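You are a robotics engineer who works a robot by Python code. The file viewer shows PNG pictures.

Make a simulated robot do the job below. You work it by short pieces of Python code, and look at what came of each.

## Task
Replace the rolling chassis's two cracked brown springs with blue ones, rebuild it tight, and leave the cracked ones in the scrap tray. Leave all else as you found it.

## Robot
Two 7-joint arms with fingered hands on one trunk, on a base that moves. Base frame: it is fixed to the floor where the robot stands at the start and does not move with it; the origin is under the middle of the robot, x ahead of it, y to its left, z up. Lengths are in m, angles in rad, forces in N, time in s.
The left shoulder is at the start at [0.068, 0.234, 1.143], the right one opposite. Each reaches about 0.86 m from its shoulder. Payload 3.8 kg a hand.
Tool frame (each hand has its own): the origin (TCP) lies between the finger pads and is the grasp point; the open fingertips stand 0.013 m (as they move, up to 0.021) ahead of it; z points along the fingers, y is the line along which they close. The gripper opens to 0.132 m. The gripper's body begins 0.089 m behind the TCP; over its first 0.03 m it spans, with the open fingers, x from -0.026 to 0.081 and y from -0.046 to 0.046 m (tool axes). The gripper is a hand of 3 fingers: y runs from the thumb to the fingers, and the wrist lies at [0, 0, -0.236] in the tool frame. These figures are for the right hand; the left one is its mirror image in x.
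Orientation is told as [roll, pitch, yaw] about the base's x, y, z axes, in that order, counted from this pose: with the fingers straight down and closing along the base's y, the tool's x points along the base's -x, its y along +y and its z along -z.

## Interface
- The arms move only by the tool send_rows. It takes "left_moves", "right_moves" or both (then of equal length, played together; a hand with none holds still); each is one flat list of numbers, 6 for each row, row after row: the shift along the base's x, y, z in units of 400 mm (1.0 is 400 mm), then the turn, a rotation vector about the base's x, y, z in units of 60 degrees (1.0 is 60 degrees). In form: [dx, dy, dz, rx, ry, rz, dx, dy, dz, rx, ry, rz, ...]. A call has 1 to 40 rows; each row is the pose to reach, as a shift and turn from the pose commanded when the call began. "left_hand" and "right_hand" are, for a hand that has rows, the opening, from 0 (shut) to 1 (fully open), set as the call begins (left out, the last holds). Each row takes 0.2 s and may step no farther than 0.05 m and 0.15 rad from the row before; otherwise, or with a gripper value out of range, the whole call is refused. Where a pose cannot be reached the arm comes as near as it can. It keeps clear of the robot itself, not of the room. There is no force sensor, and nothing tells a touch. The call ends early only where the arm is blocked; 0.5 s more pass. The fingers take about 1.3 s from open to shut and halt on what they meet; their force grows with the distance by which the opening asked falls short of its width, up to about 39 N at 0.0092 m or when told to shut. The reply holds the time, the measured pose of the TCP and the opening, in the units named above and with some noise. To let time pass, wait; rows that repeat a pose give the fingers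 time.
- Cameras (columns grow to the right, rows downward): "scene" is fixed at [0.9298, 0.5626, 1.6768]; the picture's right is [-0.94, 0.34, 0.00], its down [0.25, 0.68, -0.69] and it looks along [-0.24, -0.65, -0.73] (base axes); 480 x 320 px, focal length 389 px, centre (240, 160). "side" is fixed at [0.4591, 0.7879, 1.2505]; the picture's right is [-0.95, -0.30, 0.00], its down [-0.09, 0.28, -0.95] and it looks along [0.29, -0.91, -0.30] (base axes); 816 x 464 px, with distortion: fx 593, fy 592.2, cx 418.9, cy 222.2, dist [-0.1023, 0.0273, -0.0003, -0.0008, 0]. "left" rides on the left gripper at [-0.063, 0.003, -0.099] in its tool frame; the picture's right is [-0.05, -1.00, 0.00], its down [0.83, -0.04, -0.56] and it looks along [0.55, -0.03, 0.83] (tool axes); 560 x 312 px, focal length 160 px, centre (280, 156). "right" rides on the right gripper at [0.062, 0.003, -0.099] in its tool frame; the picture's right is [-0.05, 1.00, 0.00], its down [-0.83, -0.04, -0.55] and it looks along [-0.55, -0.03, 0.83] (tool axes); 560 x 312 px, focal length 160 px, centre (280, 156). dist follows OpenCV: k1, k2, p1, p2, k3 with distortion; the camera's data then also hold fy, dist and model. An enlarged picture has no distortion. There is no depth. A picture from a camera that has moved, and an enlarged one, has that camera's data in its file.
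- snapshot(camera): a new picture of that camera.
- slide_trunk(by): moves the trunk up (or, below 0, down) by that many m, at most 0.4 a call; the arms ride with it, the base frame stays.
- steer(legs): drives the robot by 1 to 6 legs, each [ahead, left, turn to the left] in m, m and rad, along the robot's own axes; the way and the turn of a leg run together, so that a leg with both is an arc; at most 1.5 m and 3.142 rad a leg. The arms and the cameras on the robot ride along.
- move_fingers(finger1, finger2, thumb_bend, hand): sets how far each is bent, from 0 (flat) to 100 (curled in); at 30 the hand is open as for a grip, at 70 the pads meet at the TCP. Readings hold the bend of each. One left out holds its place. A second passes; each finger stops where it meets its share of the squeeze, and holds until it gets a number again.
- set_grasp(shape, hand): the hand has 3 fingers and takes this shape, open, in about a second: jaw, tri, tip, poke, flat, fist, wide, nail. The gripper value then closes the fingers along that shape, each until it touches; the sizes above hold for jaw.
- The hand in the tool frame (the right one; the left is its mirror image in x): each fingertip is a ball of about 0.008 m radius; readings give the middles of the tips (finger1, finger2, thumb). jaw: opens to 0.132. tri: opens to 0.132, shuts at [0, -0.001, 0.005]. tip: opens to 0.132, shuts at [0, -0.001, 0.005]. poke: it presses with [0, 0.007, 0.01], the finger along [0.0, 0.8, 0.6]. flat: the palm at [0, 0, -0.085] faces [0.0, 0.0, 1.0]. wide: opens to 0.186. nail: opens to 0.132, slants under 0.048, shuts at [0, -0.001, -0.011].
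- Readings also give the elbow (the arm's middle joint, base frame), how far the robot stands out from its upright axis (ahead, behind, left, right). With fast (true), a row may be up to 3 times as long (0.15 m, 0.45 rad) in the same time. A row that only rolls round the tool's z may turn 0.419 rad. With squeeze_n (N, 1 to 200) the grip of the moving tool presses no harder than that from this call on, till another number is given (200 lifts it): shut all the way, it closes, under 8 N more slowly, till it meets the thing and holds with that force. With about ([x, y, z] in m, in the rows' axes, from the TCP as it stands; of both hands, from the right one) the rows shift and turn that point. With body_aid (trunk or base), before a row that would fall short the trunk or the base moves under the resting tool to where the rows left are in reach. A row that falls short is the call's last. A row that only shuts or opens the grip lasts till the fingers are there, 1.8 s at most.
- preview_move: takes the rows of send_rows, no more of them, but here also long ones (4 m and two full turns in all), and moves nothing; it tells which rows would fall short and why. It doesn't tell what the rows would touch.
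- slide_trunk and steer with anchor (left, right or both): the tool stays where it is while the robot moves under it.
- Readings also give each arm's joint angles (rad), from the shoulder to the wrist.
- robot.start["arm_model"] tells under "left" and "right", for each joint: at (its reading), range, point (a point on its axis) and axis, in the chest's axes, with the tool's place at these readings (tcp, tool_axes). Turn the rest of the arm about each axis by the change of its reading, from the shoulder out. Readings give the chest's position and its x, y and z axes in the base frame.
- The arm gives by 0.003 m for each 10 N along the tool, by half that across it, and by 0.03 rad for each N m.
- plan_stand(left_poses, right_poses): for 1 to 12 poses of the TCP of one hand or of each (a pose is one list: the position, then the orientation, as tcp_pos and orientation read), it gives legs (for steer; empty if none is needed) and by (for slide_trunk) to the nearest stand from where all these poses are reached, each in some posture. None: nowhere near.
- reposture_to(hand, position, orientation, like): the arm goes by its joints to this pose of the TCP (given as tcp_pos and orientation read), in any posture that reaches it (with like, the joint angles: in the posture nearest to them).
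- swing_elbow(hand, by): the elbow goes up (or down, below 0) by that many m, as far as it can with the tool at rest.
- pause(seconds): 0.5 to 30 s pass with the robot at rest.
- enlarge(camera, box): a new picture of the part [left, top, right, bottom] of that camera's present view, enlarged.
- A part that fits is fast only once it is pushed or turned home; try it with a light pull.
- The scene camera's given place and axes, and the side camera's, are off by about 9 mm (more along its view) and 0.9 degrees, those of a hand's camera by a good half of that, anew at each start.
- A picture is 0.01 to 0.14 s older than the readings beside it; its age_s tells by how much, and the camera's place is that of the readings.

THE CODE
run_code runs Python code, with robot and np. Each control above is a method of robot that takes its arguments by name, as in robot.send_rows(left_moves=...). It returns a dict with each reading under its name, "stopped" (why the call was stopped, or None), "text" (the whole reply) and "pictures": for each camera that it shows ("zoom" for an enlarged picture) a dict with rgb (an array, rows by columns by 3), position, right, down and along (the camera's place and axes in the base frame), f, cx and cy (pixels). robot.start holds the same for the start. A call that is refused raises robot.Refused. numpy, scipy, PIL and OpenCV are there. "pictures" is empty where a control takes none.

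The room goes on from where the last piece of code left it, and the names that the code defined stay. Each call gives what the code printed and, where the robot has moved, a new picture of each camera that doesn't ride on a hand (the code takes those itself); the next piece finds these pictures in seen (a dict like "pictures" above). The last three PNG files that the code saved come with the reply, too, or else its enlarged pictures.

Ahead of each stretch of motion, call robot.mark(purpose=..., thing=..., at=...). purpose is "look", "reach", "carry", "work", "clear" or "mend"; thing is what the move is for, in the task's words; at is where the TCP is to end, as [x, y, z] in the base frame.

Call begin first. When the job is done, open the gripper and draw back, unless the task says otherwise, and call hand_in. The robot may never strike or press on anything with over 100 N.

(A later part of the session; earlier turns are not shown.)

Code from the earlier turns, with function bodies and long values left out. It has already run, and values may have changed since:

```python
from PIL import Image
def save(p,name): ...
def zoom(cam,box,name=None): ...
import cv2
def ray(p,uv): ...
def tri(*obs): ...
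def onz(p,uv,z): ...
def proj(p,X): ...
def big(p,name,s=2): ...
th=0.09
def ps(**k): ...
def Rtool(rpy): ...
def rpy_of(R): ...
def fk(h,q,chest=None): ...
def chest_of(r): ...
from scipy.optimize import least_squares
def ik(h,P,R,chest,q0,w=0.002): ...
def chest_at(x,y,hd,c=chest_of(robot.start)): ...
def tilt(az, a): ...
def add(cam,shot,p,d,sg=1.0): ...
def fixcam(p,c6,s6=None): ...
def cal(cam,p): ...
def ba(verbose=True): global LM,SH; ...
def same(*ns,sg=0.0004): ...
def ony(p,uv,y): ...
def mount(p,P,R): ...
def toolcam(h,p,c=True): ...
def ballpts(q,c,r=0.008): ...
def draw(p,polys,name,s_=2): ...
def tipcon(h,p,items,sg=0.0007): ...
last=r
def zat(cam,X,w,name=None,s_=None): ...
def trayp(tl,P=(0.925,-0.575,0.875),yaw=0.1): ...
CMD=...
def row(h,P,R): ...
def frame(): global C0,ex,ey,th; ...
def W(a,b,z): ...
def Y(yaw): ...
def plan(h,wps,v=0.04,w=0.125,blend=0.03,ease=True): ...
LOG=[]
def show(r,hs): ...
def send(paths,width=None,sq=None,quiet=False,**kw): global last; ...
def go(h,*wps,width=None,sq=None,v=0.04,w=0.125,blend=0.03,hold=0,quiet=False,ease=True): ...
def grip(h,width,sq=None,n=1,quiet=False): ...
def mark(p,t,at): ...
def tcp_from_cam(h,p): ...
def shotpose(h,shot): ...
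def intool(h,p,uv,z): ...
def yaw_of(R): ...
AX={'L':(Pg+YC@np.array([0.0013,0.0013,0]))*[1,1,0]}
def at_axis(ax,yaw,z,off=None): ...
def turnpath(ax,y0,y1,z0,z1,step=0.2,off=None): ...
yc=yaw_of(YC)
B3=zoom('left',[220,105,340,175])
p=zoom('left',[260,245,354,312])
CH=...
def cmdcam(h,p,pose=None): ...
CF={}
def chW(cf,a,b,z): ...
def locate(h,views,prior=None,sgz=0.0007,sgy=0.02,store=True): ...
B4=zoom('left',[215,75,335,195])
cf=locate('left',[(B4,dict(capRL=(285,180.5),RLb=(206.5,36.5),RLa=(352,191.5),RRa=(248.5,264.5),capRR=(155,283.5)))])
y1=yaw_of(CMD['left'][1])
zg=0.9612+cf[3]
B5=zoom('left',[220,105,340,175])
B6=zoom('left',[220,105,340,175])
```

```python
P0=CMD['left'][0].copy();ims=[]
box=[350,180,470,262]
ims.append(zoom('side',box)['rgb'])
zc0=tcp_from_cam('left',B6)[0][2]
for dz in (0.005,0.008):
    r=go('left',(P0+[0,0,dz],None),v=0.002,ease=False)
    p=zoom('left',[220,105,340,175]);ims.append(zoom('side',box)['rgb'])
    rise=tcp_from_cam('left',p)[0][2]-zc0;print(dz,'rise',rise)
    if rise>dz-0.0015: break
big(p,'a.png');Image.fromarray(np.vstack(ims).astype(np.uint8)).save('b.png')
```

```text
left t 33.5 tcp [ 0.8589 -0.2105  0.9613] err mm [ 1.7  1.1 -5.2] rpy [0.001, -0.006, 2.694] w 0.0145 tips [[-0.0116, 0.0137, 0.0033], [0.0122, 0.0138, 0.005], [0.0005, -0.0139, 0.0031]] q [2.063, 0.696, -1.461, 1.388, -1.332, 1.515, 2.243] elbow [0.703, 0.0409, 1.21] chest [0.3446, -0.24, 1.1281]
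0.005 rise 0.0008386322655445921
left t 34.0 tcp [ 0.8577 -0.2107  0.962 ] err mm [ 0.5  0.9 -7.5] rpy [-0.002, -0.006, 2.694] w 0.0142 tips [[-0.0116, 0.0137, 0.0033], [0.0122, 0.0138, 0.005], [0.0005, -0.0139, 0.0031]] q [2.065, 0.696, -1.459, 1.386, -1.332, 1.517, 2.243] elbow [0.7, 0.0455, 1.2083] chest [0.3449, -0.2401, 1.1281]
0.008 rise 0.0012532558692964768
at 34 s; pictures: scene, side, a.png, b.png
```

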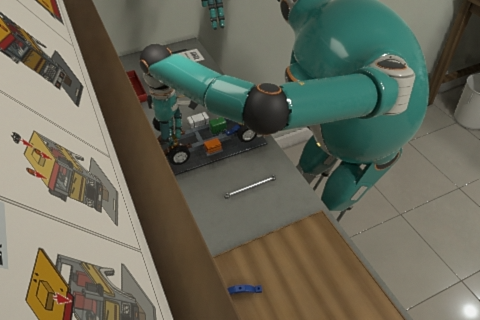

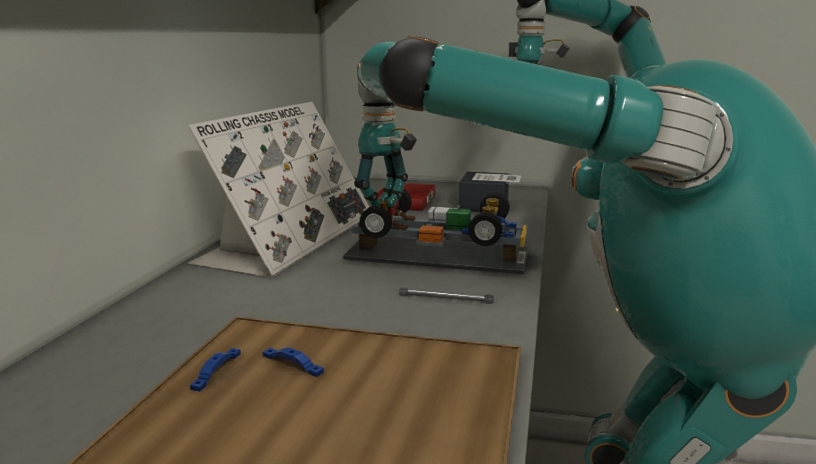

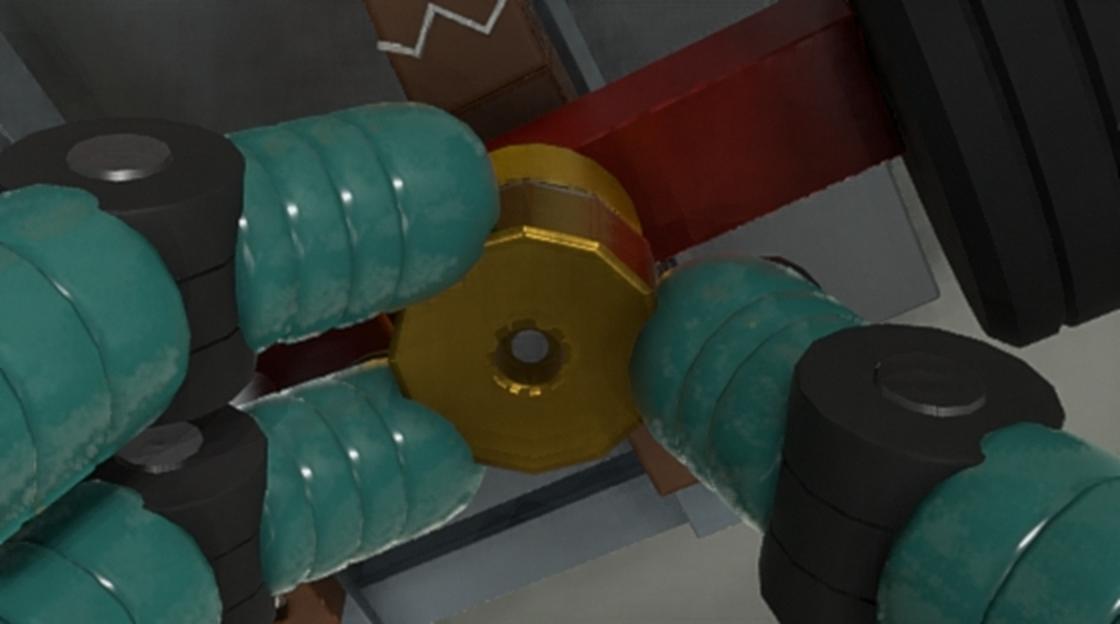

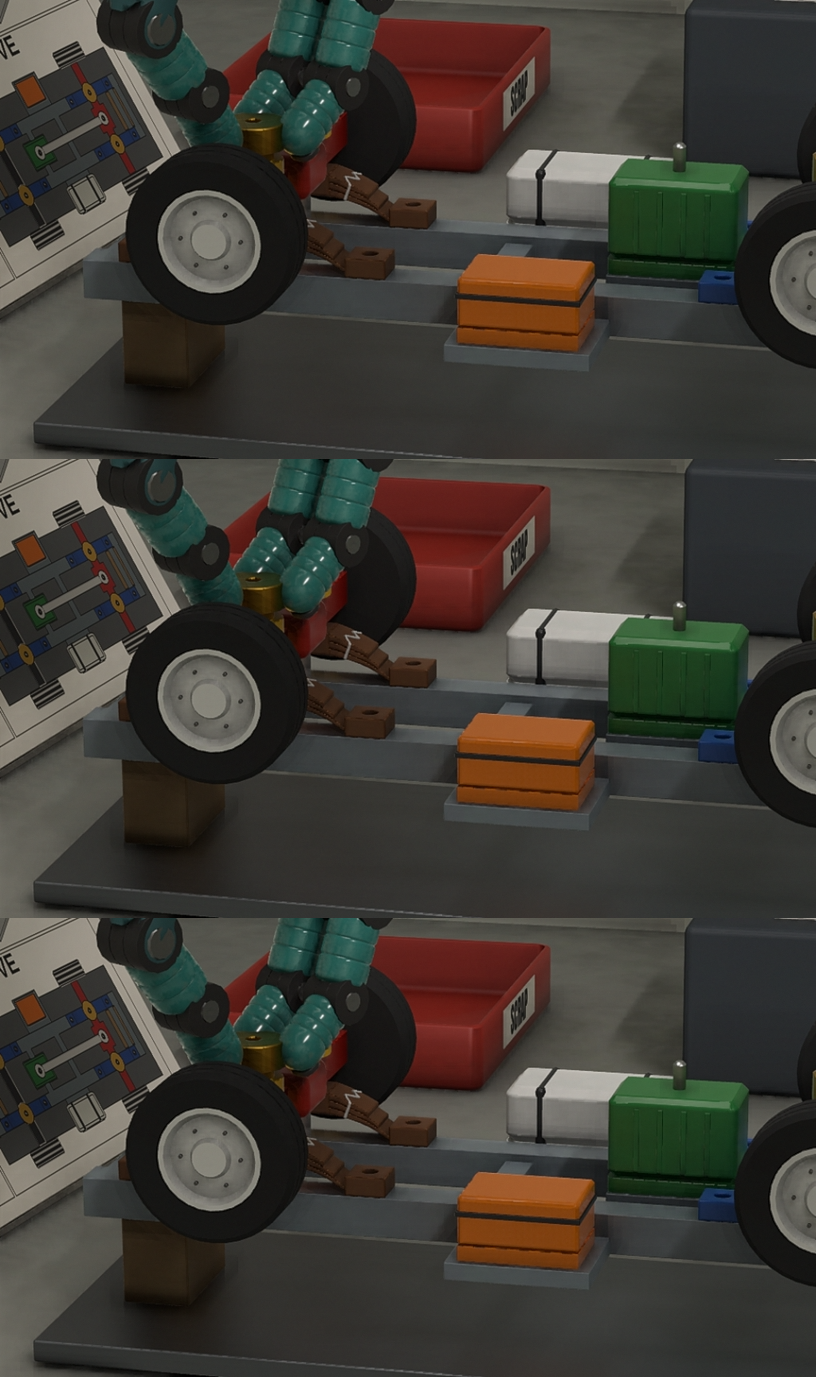

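```python
def gray(a): return cv2.cvtColor(np.asarray(a).astype(np.uint8),cv2.COLOR_RGB2GRAY).astype(np.float32)
def shift(a,b,box):
    l,t,r_,b_=box;A=gray(a)[t:b_,l:r_];B=gray(b)[t:b_,l:r_];M=np.eye(2,3,dtype=np.float32)
    try: _,M=cv2.findTransformECC(A,B,M,cv2.MOTION_TRANSLATION,(3,100,1e-5),None,5)
    except Exception: return None
    return M[:,2]
print([shift(ims[0],i,(130,190,300,330)) for i in ims[1:]])
for dz in (0.011,0.013):
    r=go('left',(P0+[0,0,dz],None),v=0.002,ease=False)
    p=zoom('left',[220,105,340,175]);ims.append(zoom('side',box)['rgb'])
    sh=shift(ims[0],ims[-1],(130,190,300,330))
    rise=tcp_from_cam('left',p)[0][2]-zc0;print(dz,'rise',rise,'wheel shift px',sh)
    if rise>0.004 or sh is None or abs(sh[1])>3: break
big(p,'a.png');Image.fromarray(np.vstack([ims[0],ims[-1]]).astype(np.uint8)).save('b.png')
```

```text
[array([ 0.0214, -0.0175], dtype=float32), array([ 0.0518, -0.0358], dtype=float32)]
left t 34.7 tcp [ 0.8586 -0.2108  0.9636] err mm [ 1.4  0.8 -8.9] rpy [-0.004, -0.013, 2.697] w 0.0135 tips [[-0.0123, 0.0142, 0.0053], [0.0122, 0.0126, 0.0054], [0.0005, -0.0139, 0.0031]] q [2.066, 0.695, -1.459, 1.381, -1.328, 1.522, 2.243] elbow [0.7013, 0.0443, 1.21] chest [0.345, -0.2398, 1.1281]
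0.011 rise 0.0026856539347627217 wheel shift px [0.6068 0.74  ]
left t 35.4 tcp [ 0.858  -0.2129  0.9723] err mm [ 0.8 -1.3 -2.2] rpy [-0.001, -0.003, 2.699] w 0.0116 tips [[-0.0117, 0.0129, 0.0042], [0.0122, 0.0099, 0.0055], [-0.0002, -0.008, 0.0011]] q [2.077, 0.695, -1.454, 1.375, -1.323, 1.529, 2.244] elbow [0.7005, 0.0402, 1.2156] chest [0.3449, -0.2414, 1.1282]
0.013 rise 0.0101596597513538 wheel shift px [0.6691 0.8911]
at 35 s; pictures: scene, side, a.png, b.png
```

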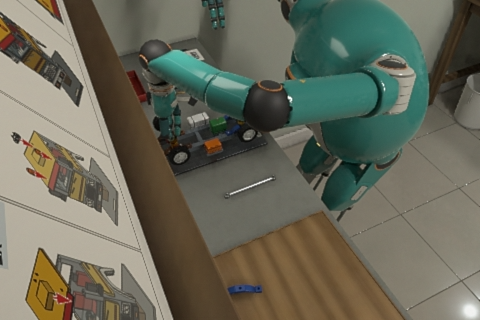

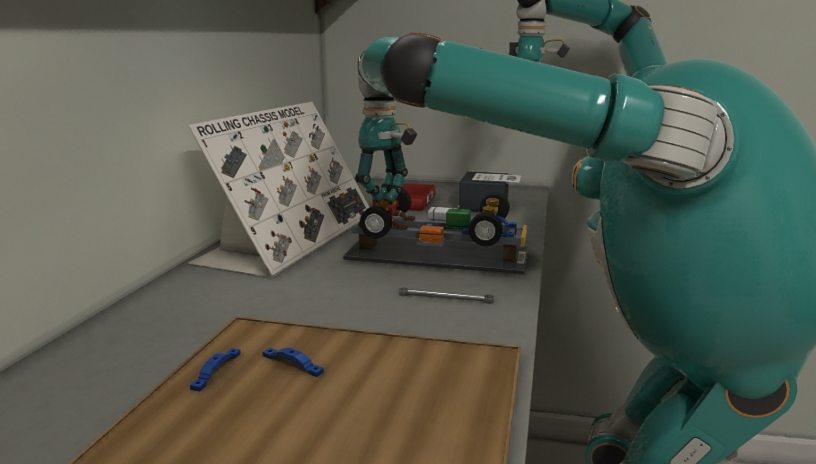

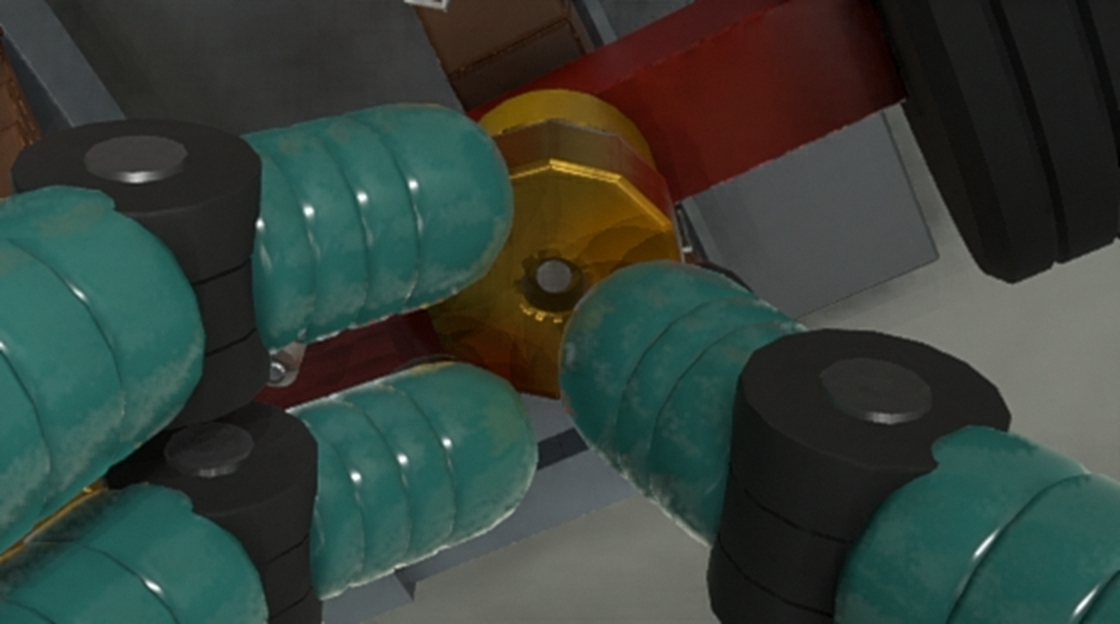

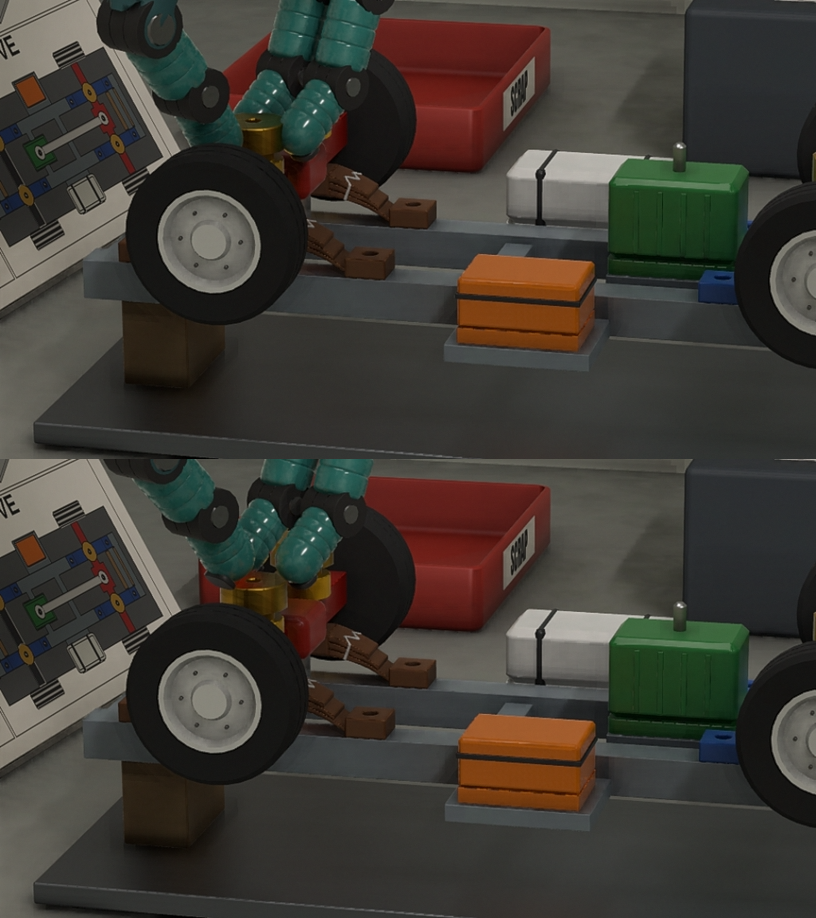

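```python
acc=[]
p=zoom('side',[256,134,292,168]);im=Image.fromarray(p['rgb'].astype(np.uint8));im.resize((1632,918),Image.LANCZOS).save('a.png')
p=zoom('side',[218,138,254,172]);im=Image.fromarray(p['rgb'].astype(np.uint8));im.resize((1632,918),Image.LANCZOS).save('b.png')
L13=robot.snapshot(camera='left')['pictures']['left'];big(L13,'c.png')
```

```text
at 35 s; pictures: a.png, b.png, c.png
```

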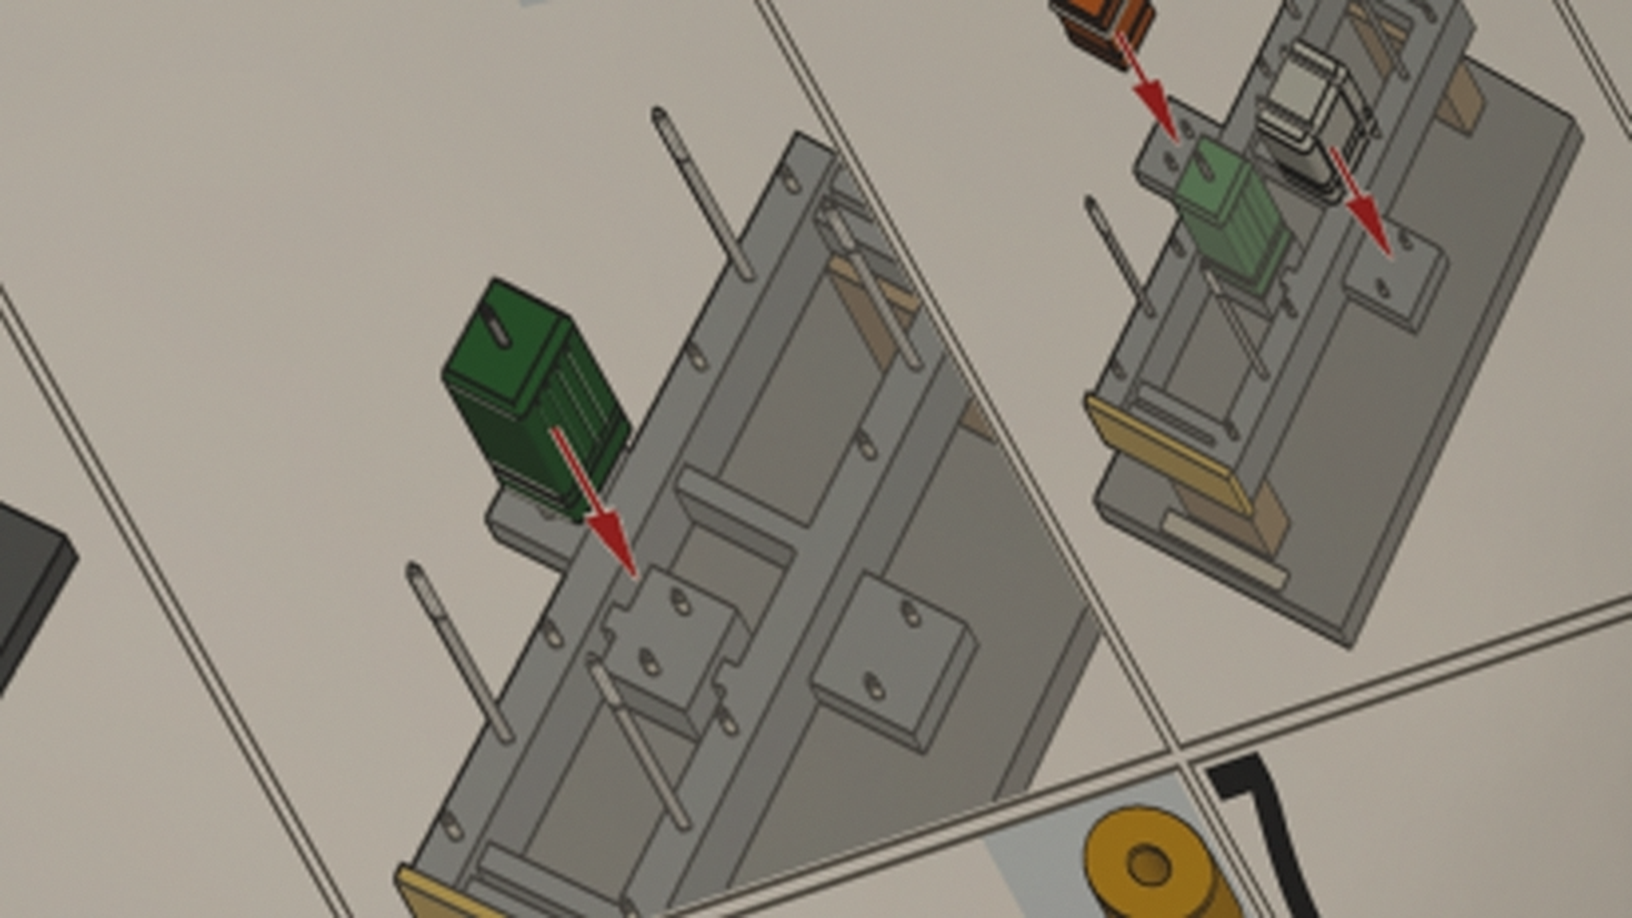

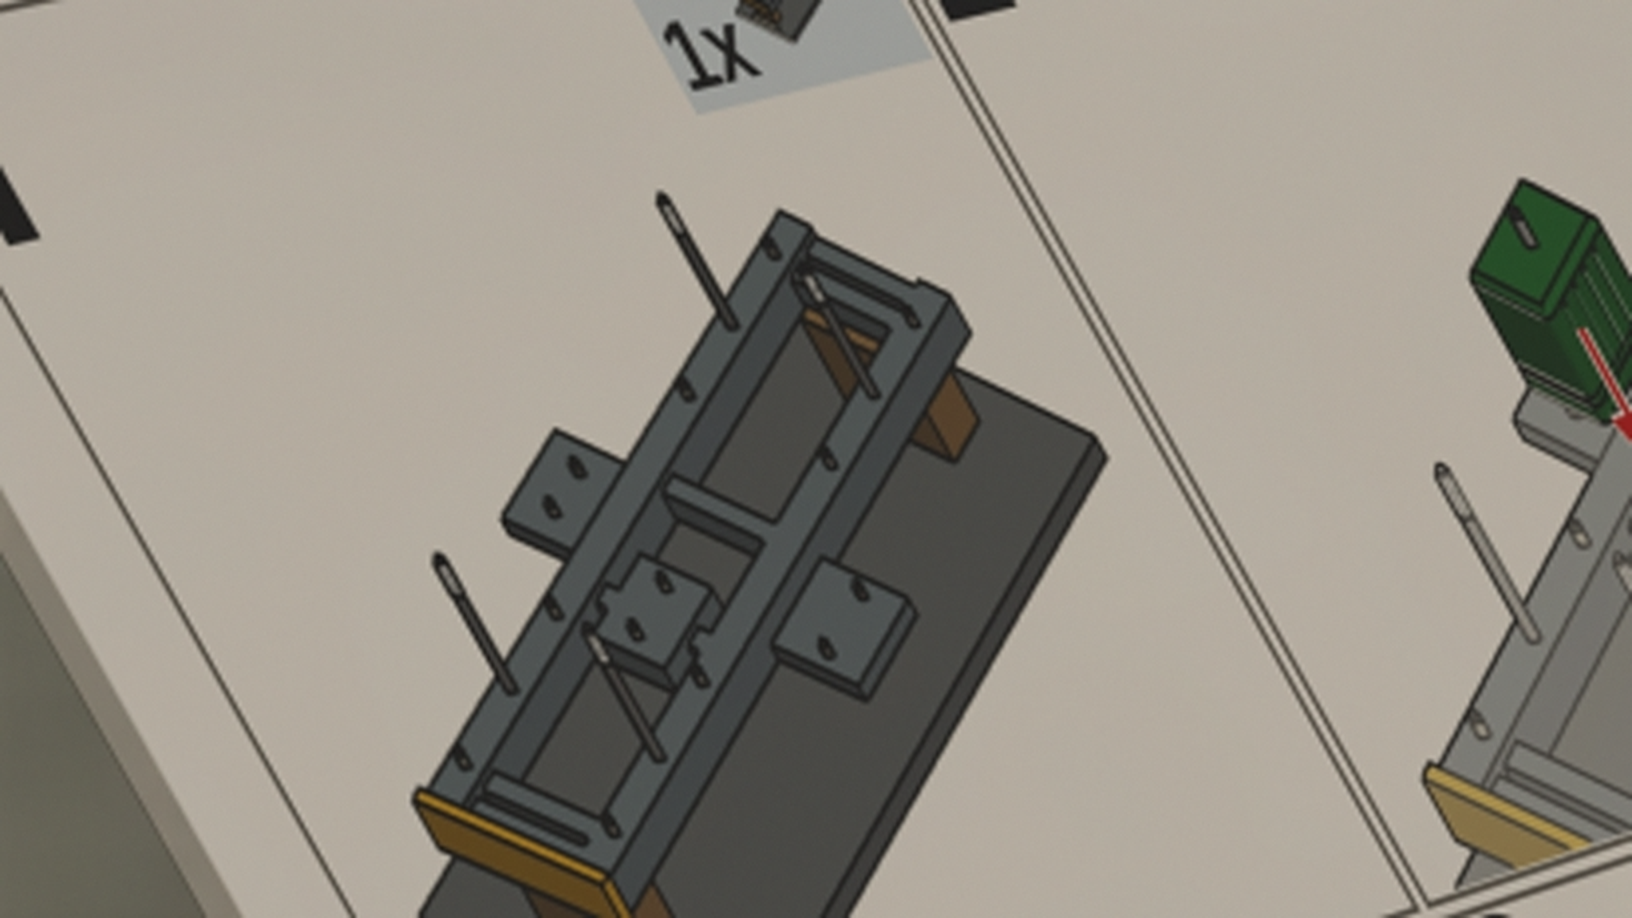

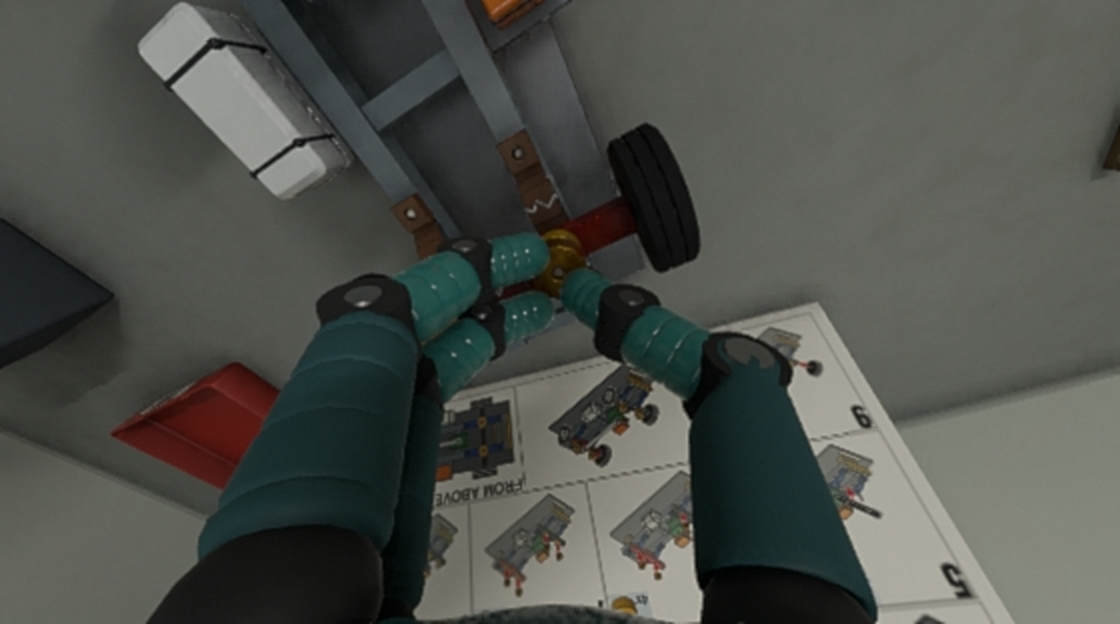

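```python
mark('mend','left rear brass nut',AX['L']+[0,0,0.961])
y1=yaw_of(CMD['left'][1]);y0=yc-0.15
p=turnpath(AX['L'],y1,y0,CMD['left'][0][2],0.974,0.135)
r=send({'left':p},width=0.032)
B7=zoom('left',[215,75,335,195]);big(B7,'a.png')
```

```text
left t 37.7 tcp [ 0.8592 -0.2133  0.9746] err mm [1.5 0.2 0.6] rpy [0.004, -0.001, 1.508] w 0.0321 tips [[-0.0123, 0.024, 0.0058], [0.0107, 0.0244, 0.0055], [-0.0003, -0.0254, 0.0038]] q [2.03, 0.681, -1.367, 1.365, -1.379, 1.587, 1.063] elbow [0.7032, 0.0418, 1.2034] chest [0.3446, -0.2412, 1.128]
at 38 s; pictures: scene, side, a.png
```

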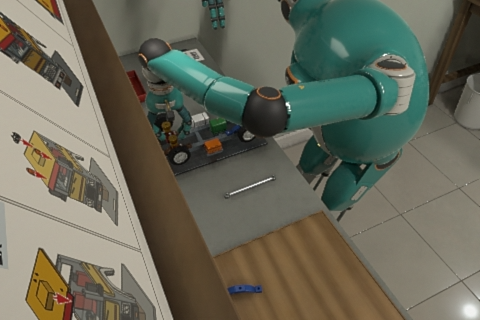

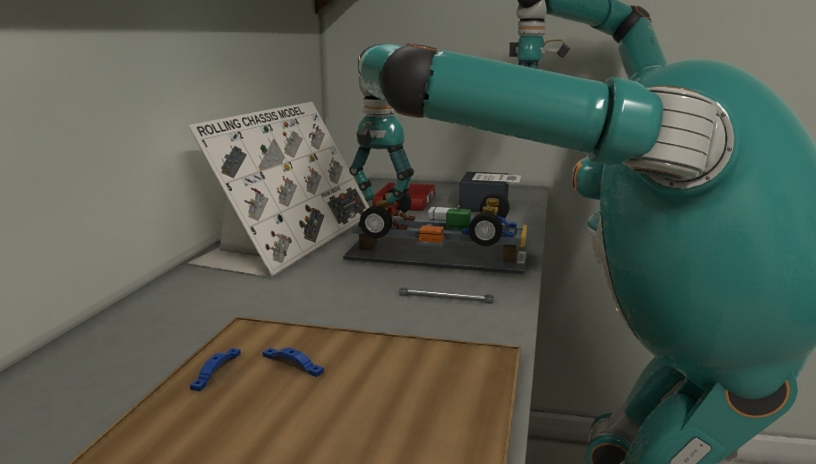

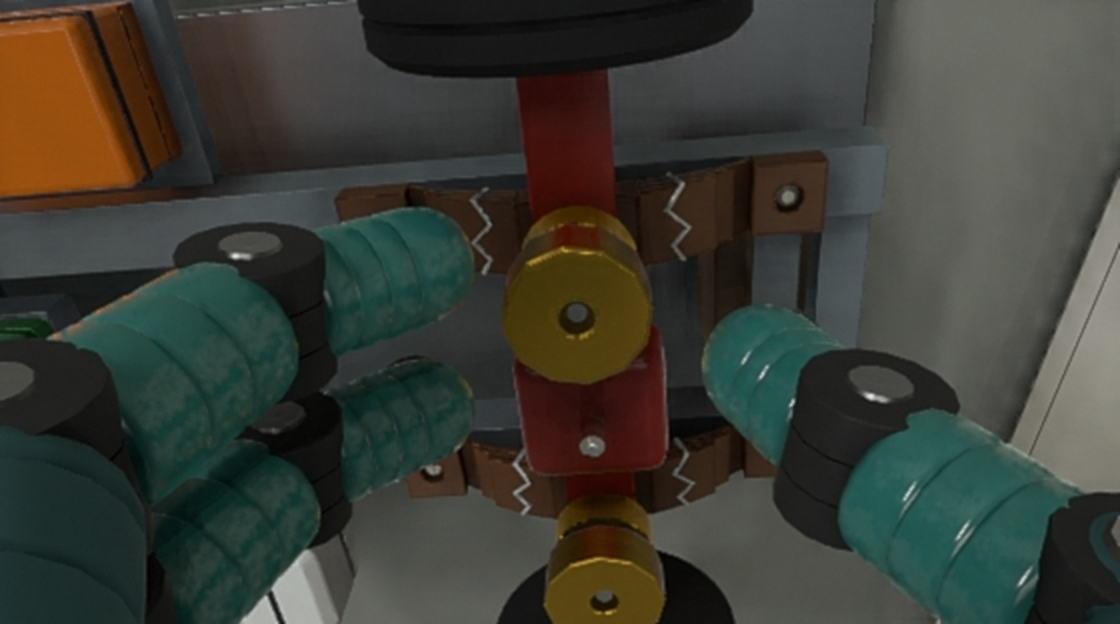

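```python
cf=locate('left',[(B7,dict(capRL=(288.5,158.5),capRR=(302,300),RLa=(394.5,98),RRb=(216.5,234.5)))],prior=[0.859,-0.243,th,0.001])
AX['L']=chW(cf,*CH['capRL'])*[1,1,0];zg=0.9595+cf[3]
off3=np.array([-0.0018,0.0017,0])
mark('work','left rear brass nut',AX['L']+[0,0,zg])
r=go('left',at_axis(AX['L'],y0,zg,off3),v=0.006,quiet=True)
r=grip('left',0.0,sq=200,n=2)
B8=zoom('left',[220,105,340,175]);big(B8,'a.png')
r=send({'left':turnpath(AX['L'],y0,y0+0.26,zg,zg-0.002,0.05,off3)})
B9=zoom('left',[220,105,340,175]);big(B9,'b.png');print(r['left_bend'])
zoom('side',[365,180,435,226],'c.png');
```

```text
chassis in cmd frame [ 0.8586 -0.2414  0.0776  0.0008] res [ 0.3 -0.7  0.2 -0.  -0.3  0.2 -0.3  1.  -0.2 -0.4]
left t 40.4 tcp [ 0.8582 -0.2158  0.9609] err mm [ 0.3 -2.4  0.6] rpy [0.001, -0.002, 1.516] w 0.0129 tips [[-0.0121, 0.0159, 0.0047], [0.0112, 0.0114, 0.0033], [-0.0009, -0.0139, 0.0036]] q [2.011, 0.677, -1.377, 1.372, -1.395, 1.566, 1.073] elbow [0.707, 0.0405, 1.195] chest [0.3448, -0.2414, 1.128]
left t 42.1 tcp [ 0.86   -0.2149  0.9605] err mm [ 1.7 -2.   2.2] rpy [-0.002, 0.001, 1.759] w 0.013 tips [[-0.0121, 0.0149, 0.0053], [0.0112, 0.0114, 0.0033], [0.0002, -0.0128, 0.0029]] q [2.014, 0.681, -1.386, 1.375, -1.393, 1.553, 1.318] elbow [0.7042, 0.0401, 1.1956] chest [0.3446, -0.2416, 1.1281]
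[66.0, 69.0, 66.0]
at 42 s; pictures: scene, side, a.png, b.png, c.png
```

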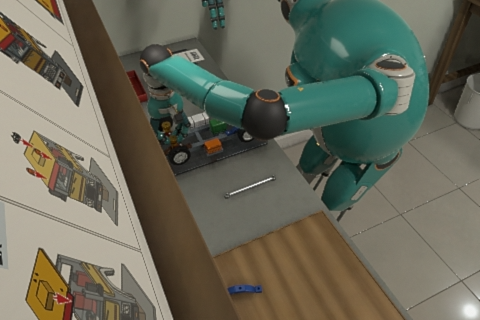

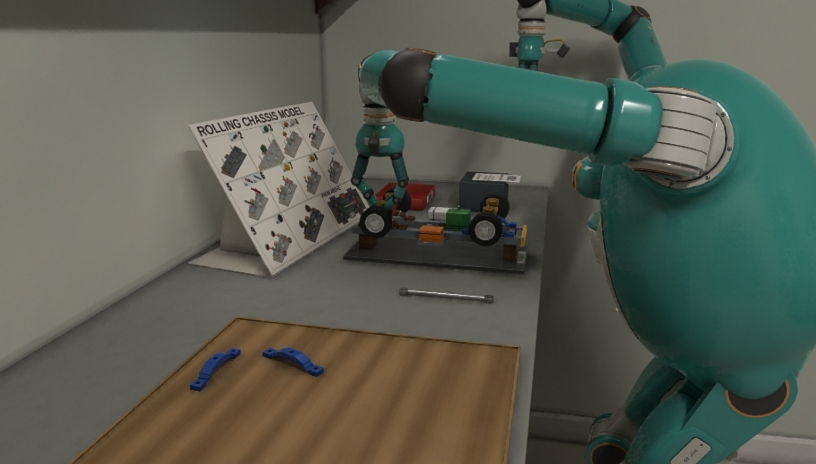

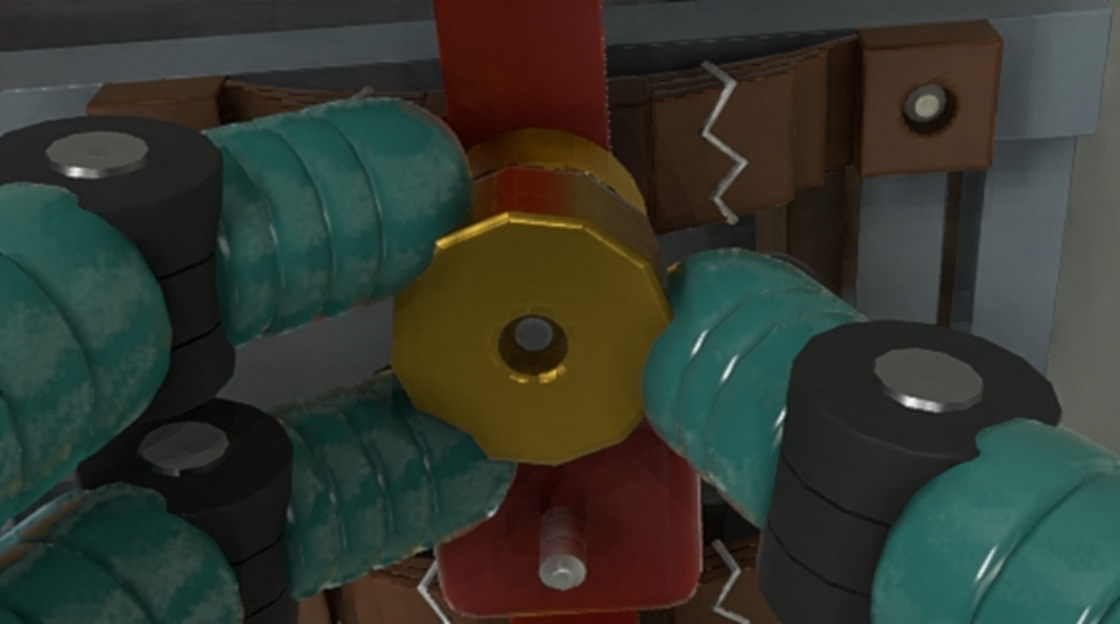

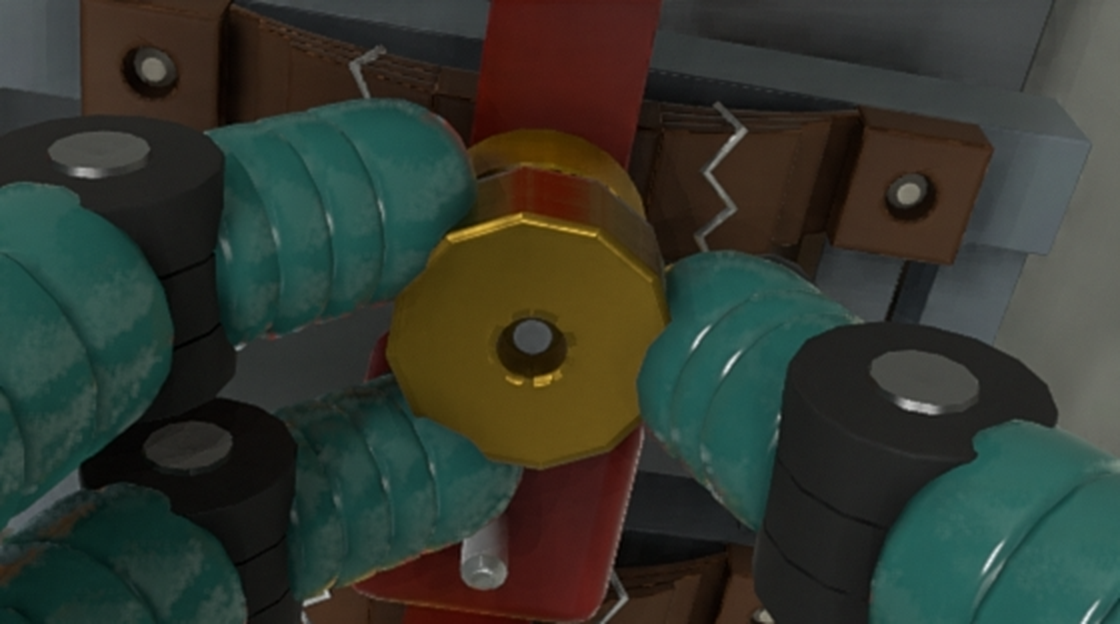

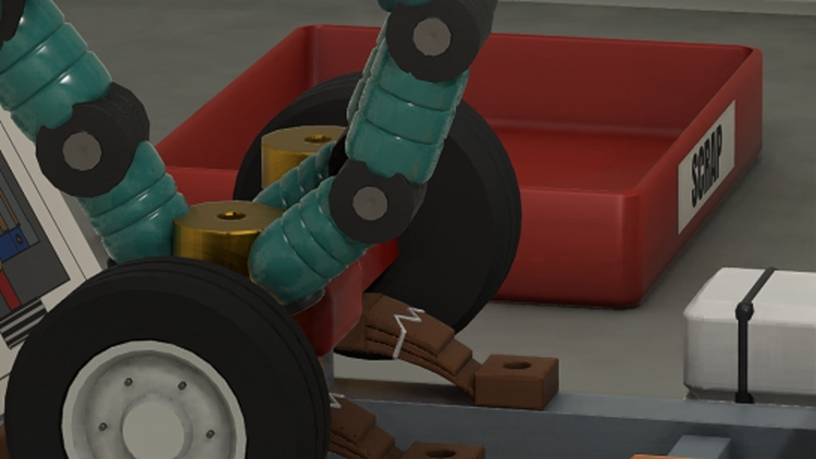

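```python
y1=yaw_of(CMD['left'][1])
r=send({'left':turnpath(AX['L'],y1,y1+1.5,zg-0.001,zg+0.0005,0.13,off3)})
B10=zoom('left',[220,105,340,175]);big(B10,'a.png')
zoom('side',[365,180,435,226],'b.png');
```

```text
left t 45.1 tcp [ 0.8591 -0.2102  0.9598] err mm [ 1.2 -0.6 -1. ] rpy [-0.002, -0.004, -3.012] w 0.013 tips [[-0.0121, 0.0161, 0.005], [0.0121, 0.0103, 0.0039], [0.0002, -0.0128, 0.0029]] q [2.08, 0.703, -1.492, 1.388, -1.311, 1.491, 2.808] elbow [0.7017, 0.0472, 1.2137] chest [0.3441, -0.2408, 1.1285]
at 45 s; pictures: scene, side, a.png, b.png
```

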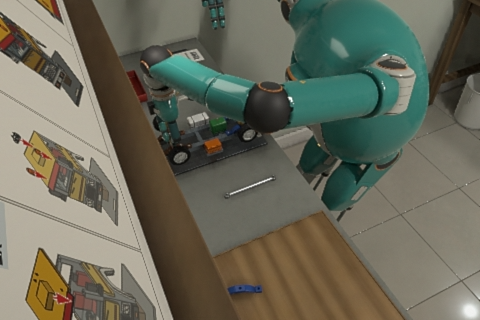

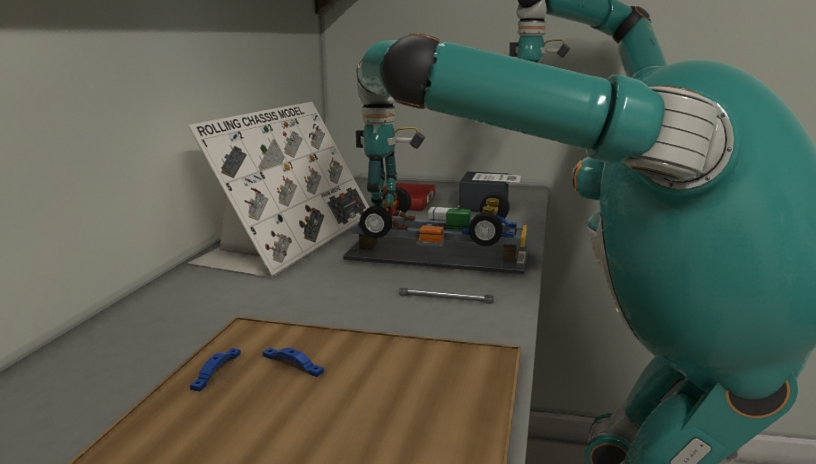

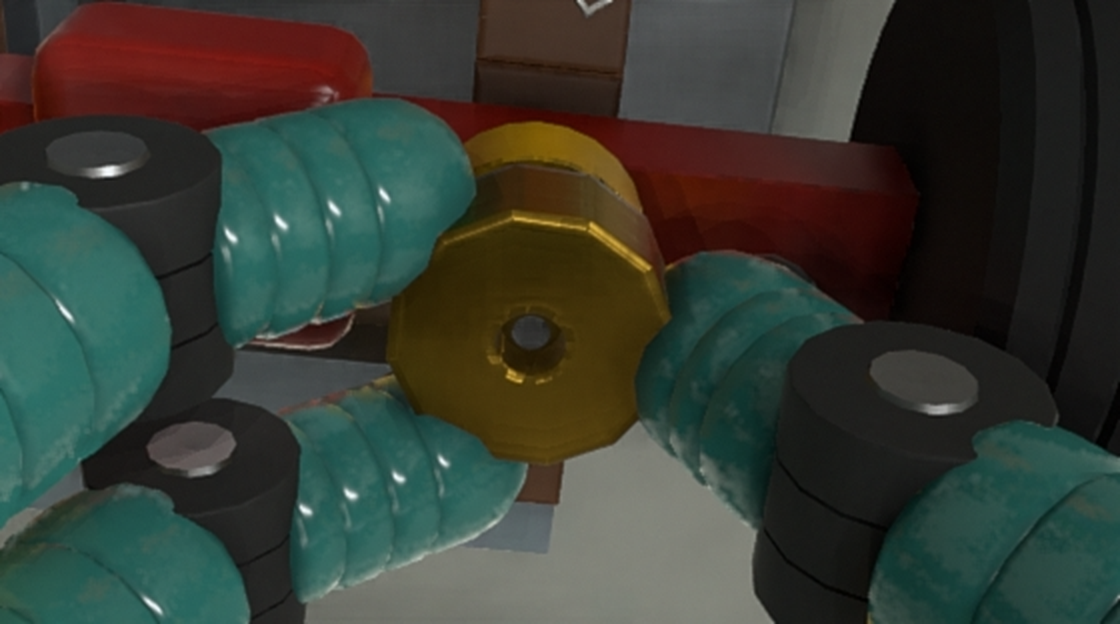

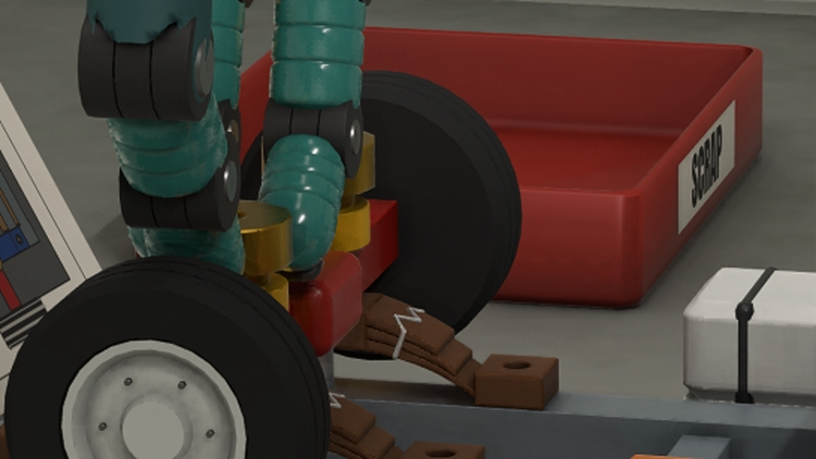

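```python
def rows_of(h,p):
    out=[];prev=np.zeros(3)
    for P,R in p:
        a=np.array(row(h,P,R));rv=a[3:]*np.pi/3;n=np.linalg.norm(rv)
        if n>1e-6:
            c=[rv,rv*(1-2*np.pi/n)];rv=min(c,key=lambda z:np.linalg.norm(z-prev))
        prev=rv;out+=list(a[:3])+list(rv/(np.pi/3))
    return [float(x) for x in out]
def send(paths,width=None,sq=None,quiet=False,**kw):
    global last
    n=max(len(p) for p in paths.values());k={}
    for h,p in paths.items():
        k[h+'_moves']=rows_of(h,p+[p[-1]]*(n-len(p)))
        wd=width.get(h) if isinstance(width,dict) else width
        if wd is not None: k[h+'_hand']=float(np.clip(wd/0.132,0,1))
    if sq: k['squeeze_n']=sq
    r=robot.send_rows(**k,**kw);last=r
    for h,p in paths.items(): CMD[h]=[np.array(p[-1][0]),p[-1][1]]
    LOG.append(({h:(CMD[h][0].copy(),CMD[h][1].copy()) for h in paths},{k_:v for k_,v in r.items() if k_!='pictures'}))
    if not quiet or r['stopped']: show(r,paths)
    if r['stopped']: raise RuntimeError(r['text'])
    return r
Z0=np.zeros(3)
def backswing(ax,ya,yb,zlow,off,lift=0.011,width=0.03):
    grip('left',width,quiet=True)
    z=CMD['left'][0][2];zh=max(z,zlow)+lift
    p=[at_axis(ax,ya,zh-0.003,Z0),at_axis(ax,ya,zh,Z0)]+turnpath(ax,ya,yb,zh,zh,0.4,Z0)
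    return send({'left':p})
yHi=y1+1.5;yLo=yHi-5.55;print(yHi,yLo)
r=backswing(AX['L'],yHi,yLo,zg+0.001,off3)
B11=zoom('left',[215,75,335,195]);big(B11,'a.png')
zoom('side',[365,180,435,226],'b.png');
```

```text
3.266797980741262 -2.283202019258738
left t 50.4 tcp [ 0.8554 -0.2123  0.9707] err mm [-0.9 -0.8 -1.6] rpy [0.0, -0.001, -2.288] w 0.0297 tips [[-0.0132, 0.0226, 0.0063], [0.0119, 0.0233, 0.0047], [-0.0003, -0.0251, 0.0042]] q [1.939, 0.668, -1.227, 1.386, -1.482, 1.669, -2.712] elbow [0.706, 0.0448, 1.1759] chest [0.3443, -0.24, 1.1286]
at 50 s; pictures: scene, side, a.png, b.png
```

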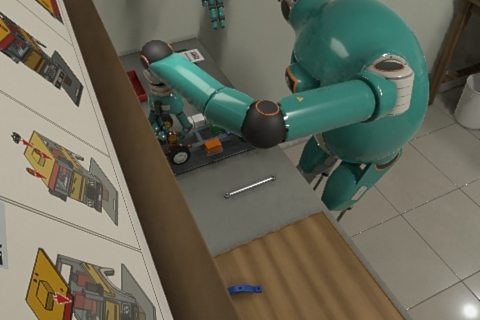

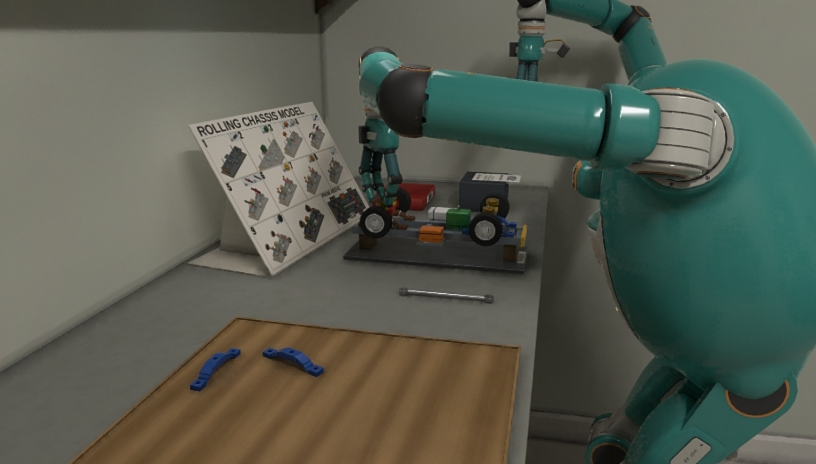

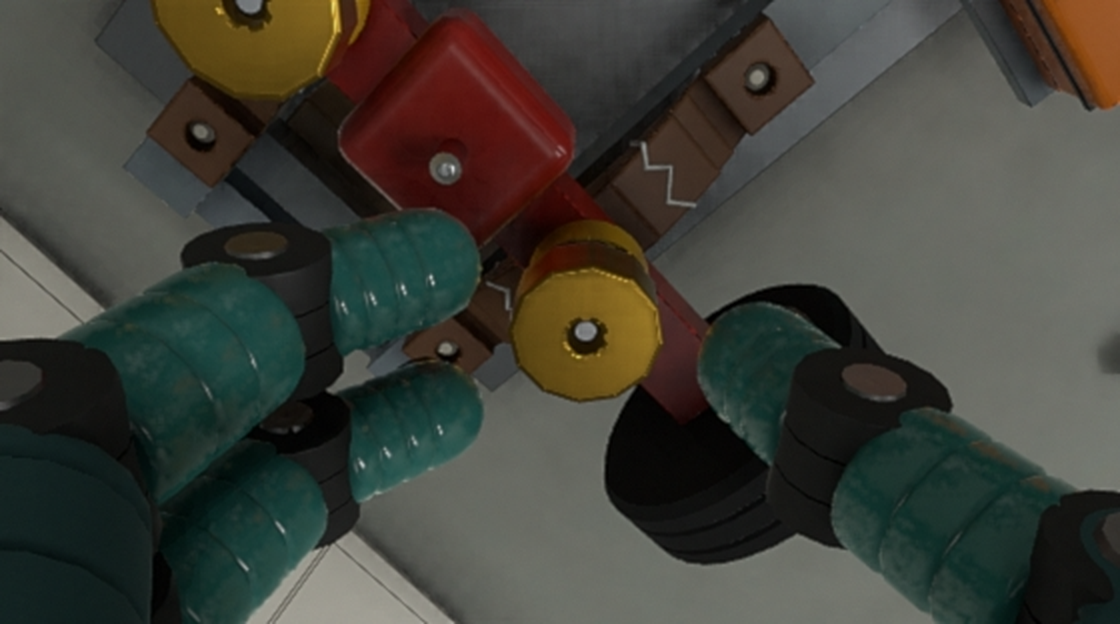

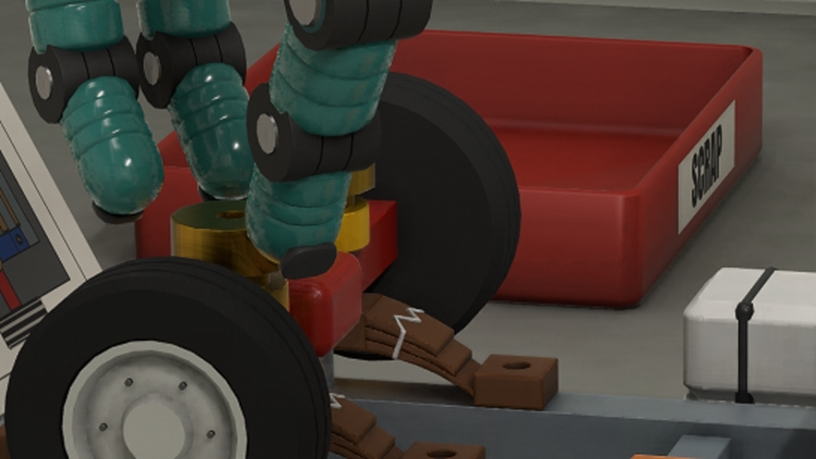

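```python
cf=locate('left',[(B11,dict(capRL=(293,167.5),RLb=(379.5,39),RRa=(100.5,66.5),RLa=(223.5,174.5)))],prior=[0.859,-0.243,th,0.001])
AXo=AX['L'].copy();AXn=chW(cf,*CH['capRL'])*[1,1,0];print(AXo,AXn)
AX['L']=(AXo+AXn)/2;capoff=np.array([-0.0005,0.0014,0])
def stroke(ax,ya,yb,z0,z1,off):
    for st in (0.35,0.14):
        p=turnpath(ax,ya,yb,z0,z1,st,off)
        try:
            for i in range(0,len(p),40): r=send({'left':p[i:i+40]})
            return r
        except robot.Refused as e: print('refused',e)
ya=yLo+0.15;z0=0.9612
r=go('left',at_axis(AX['L'],ya,z0),v=0.006,quiet=True)
r=grip('left',0.0,sq=20)
B12=zoom('left',[220,105,340,175]);big(B12,'a.png')
r=stroke(AX['L'],ya,yHi,z0,z0+0.003,capoff)
B13=zoom('left',[220,105,340,175]);big(B13,'b.png')
zoom('side',[365,180,435,226],'c.png');
```

```text
chassis in cmd frame [ 0.8588 -0.2414  0.0871  0.0015] res [ 0.5 -0.2 -0.8  0.2  0.2 -0.1 -0.1 -0.2  0.7  0.1]
[ 0.8563 -0.2115  0.    ] [ 0.8562 -0.2115  0.    ]
left t 52.6 tcp [ 0.8553 -0.21    0.96  ] err mm [-0.   0.4 -1.2] rpy [-0.002, -0.003, -2.132] w 0.0127 tips [[-0.0122, 0.0159, 0.0054], [0.0115, 0.0139, 0.0053], [0.0001, -0.0166, 0.0037]] q [1.923, 0.674, -1.237, 1.4, -1.492, 1.651, -2.555] elbow [0.7059, 0.0474, 1.1696] chest [0.3442, -0.24, 1.1285]
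left t 56.4 tcp [ 0.8579 -0.2108  0.9615] err mm [ 1.3 -0.7 -2.7] rpy [0.002, 0.003, -3.014] w 0.0119 tips [[-0.0126, 0.0156, 0.0053], [0.0118, 0.0116, 0.0051], [0.0004, -0.0148, 0.0037]] q [2.056, 0.703, -1.45, 1.398, -1.344, 1.513, 2.822] elbow [0.703, 0.047, 1.2099] chest [0.345, -0.2399, 1.1275]
at 56 s; pictures: scene, side, a.png, b.png, c.png
```

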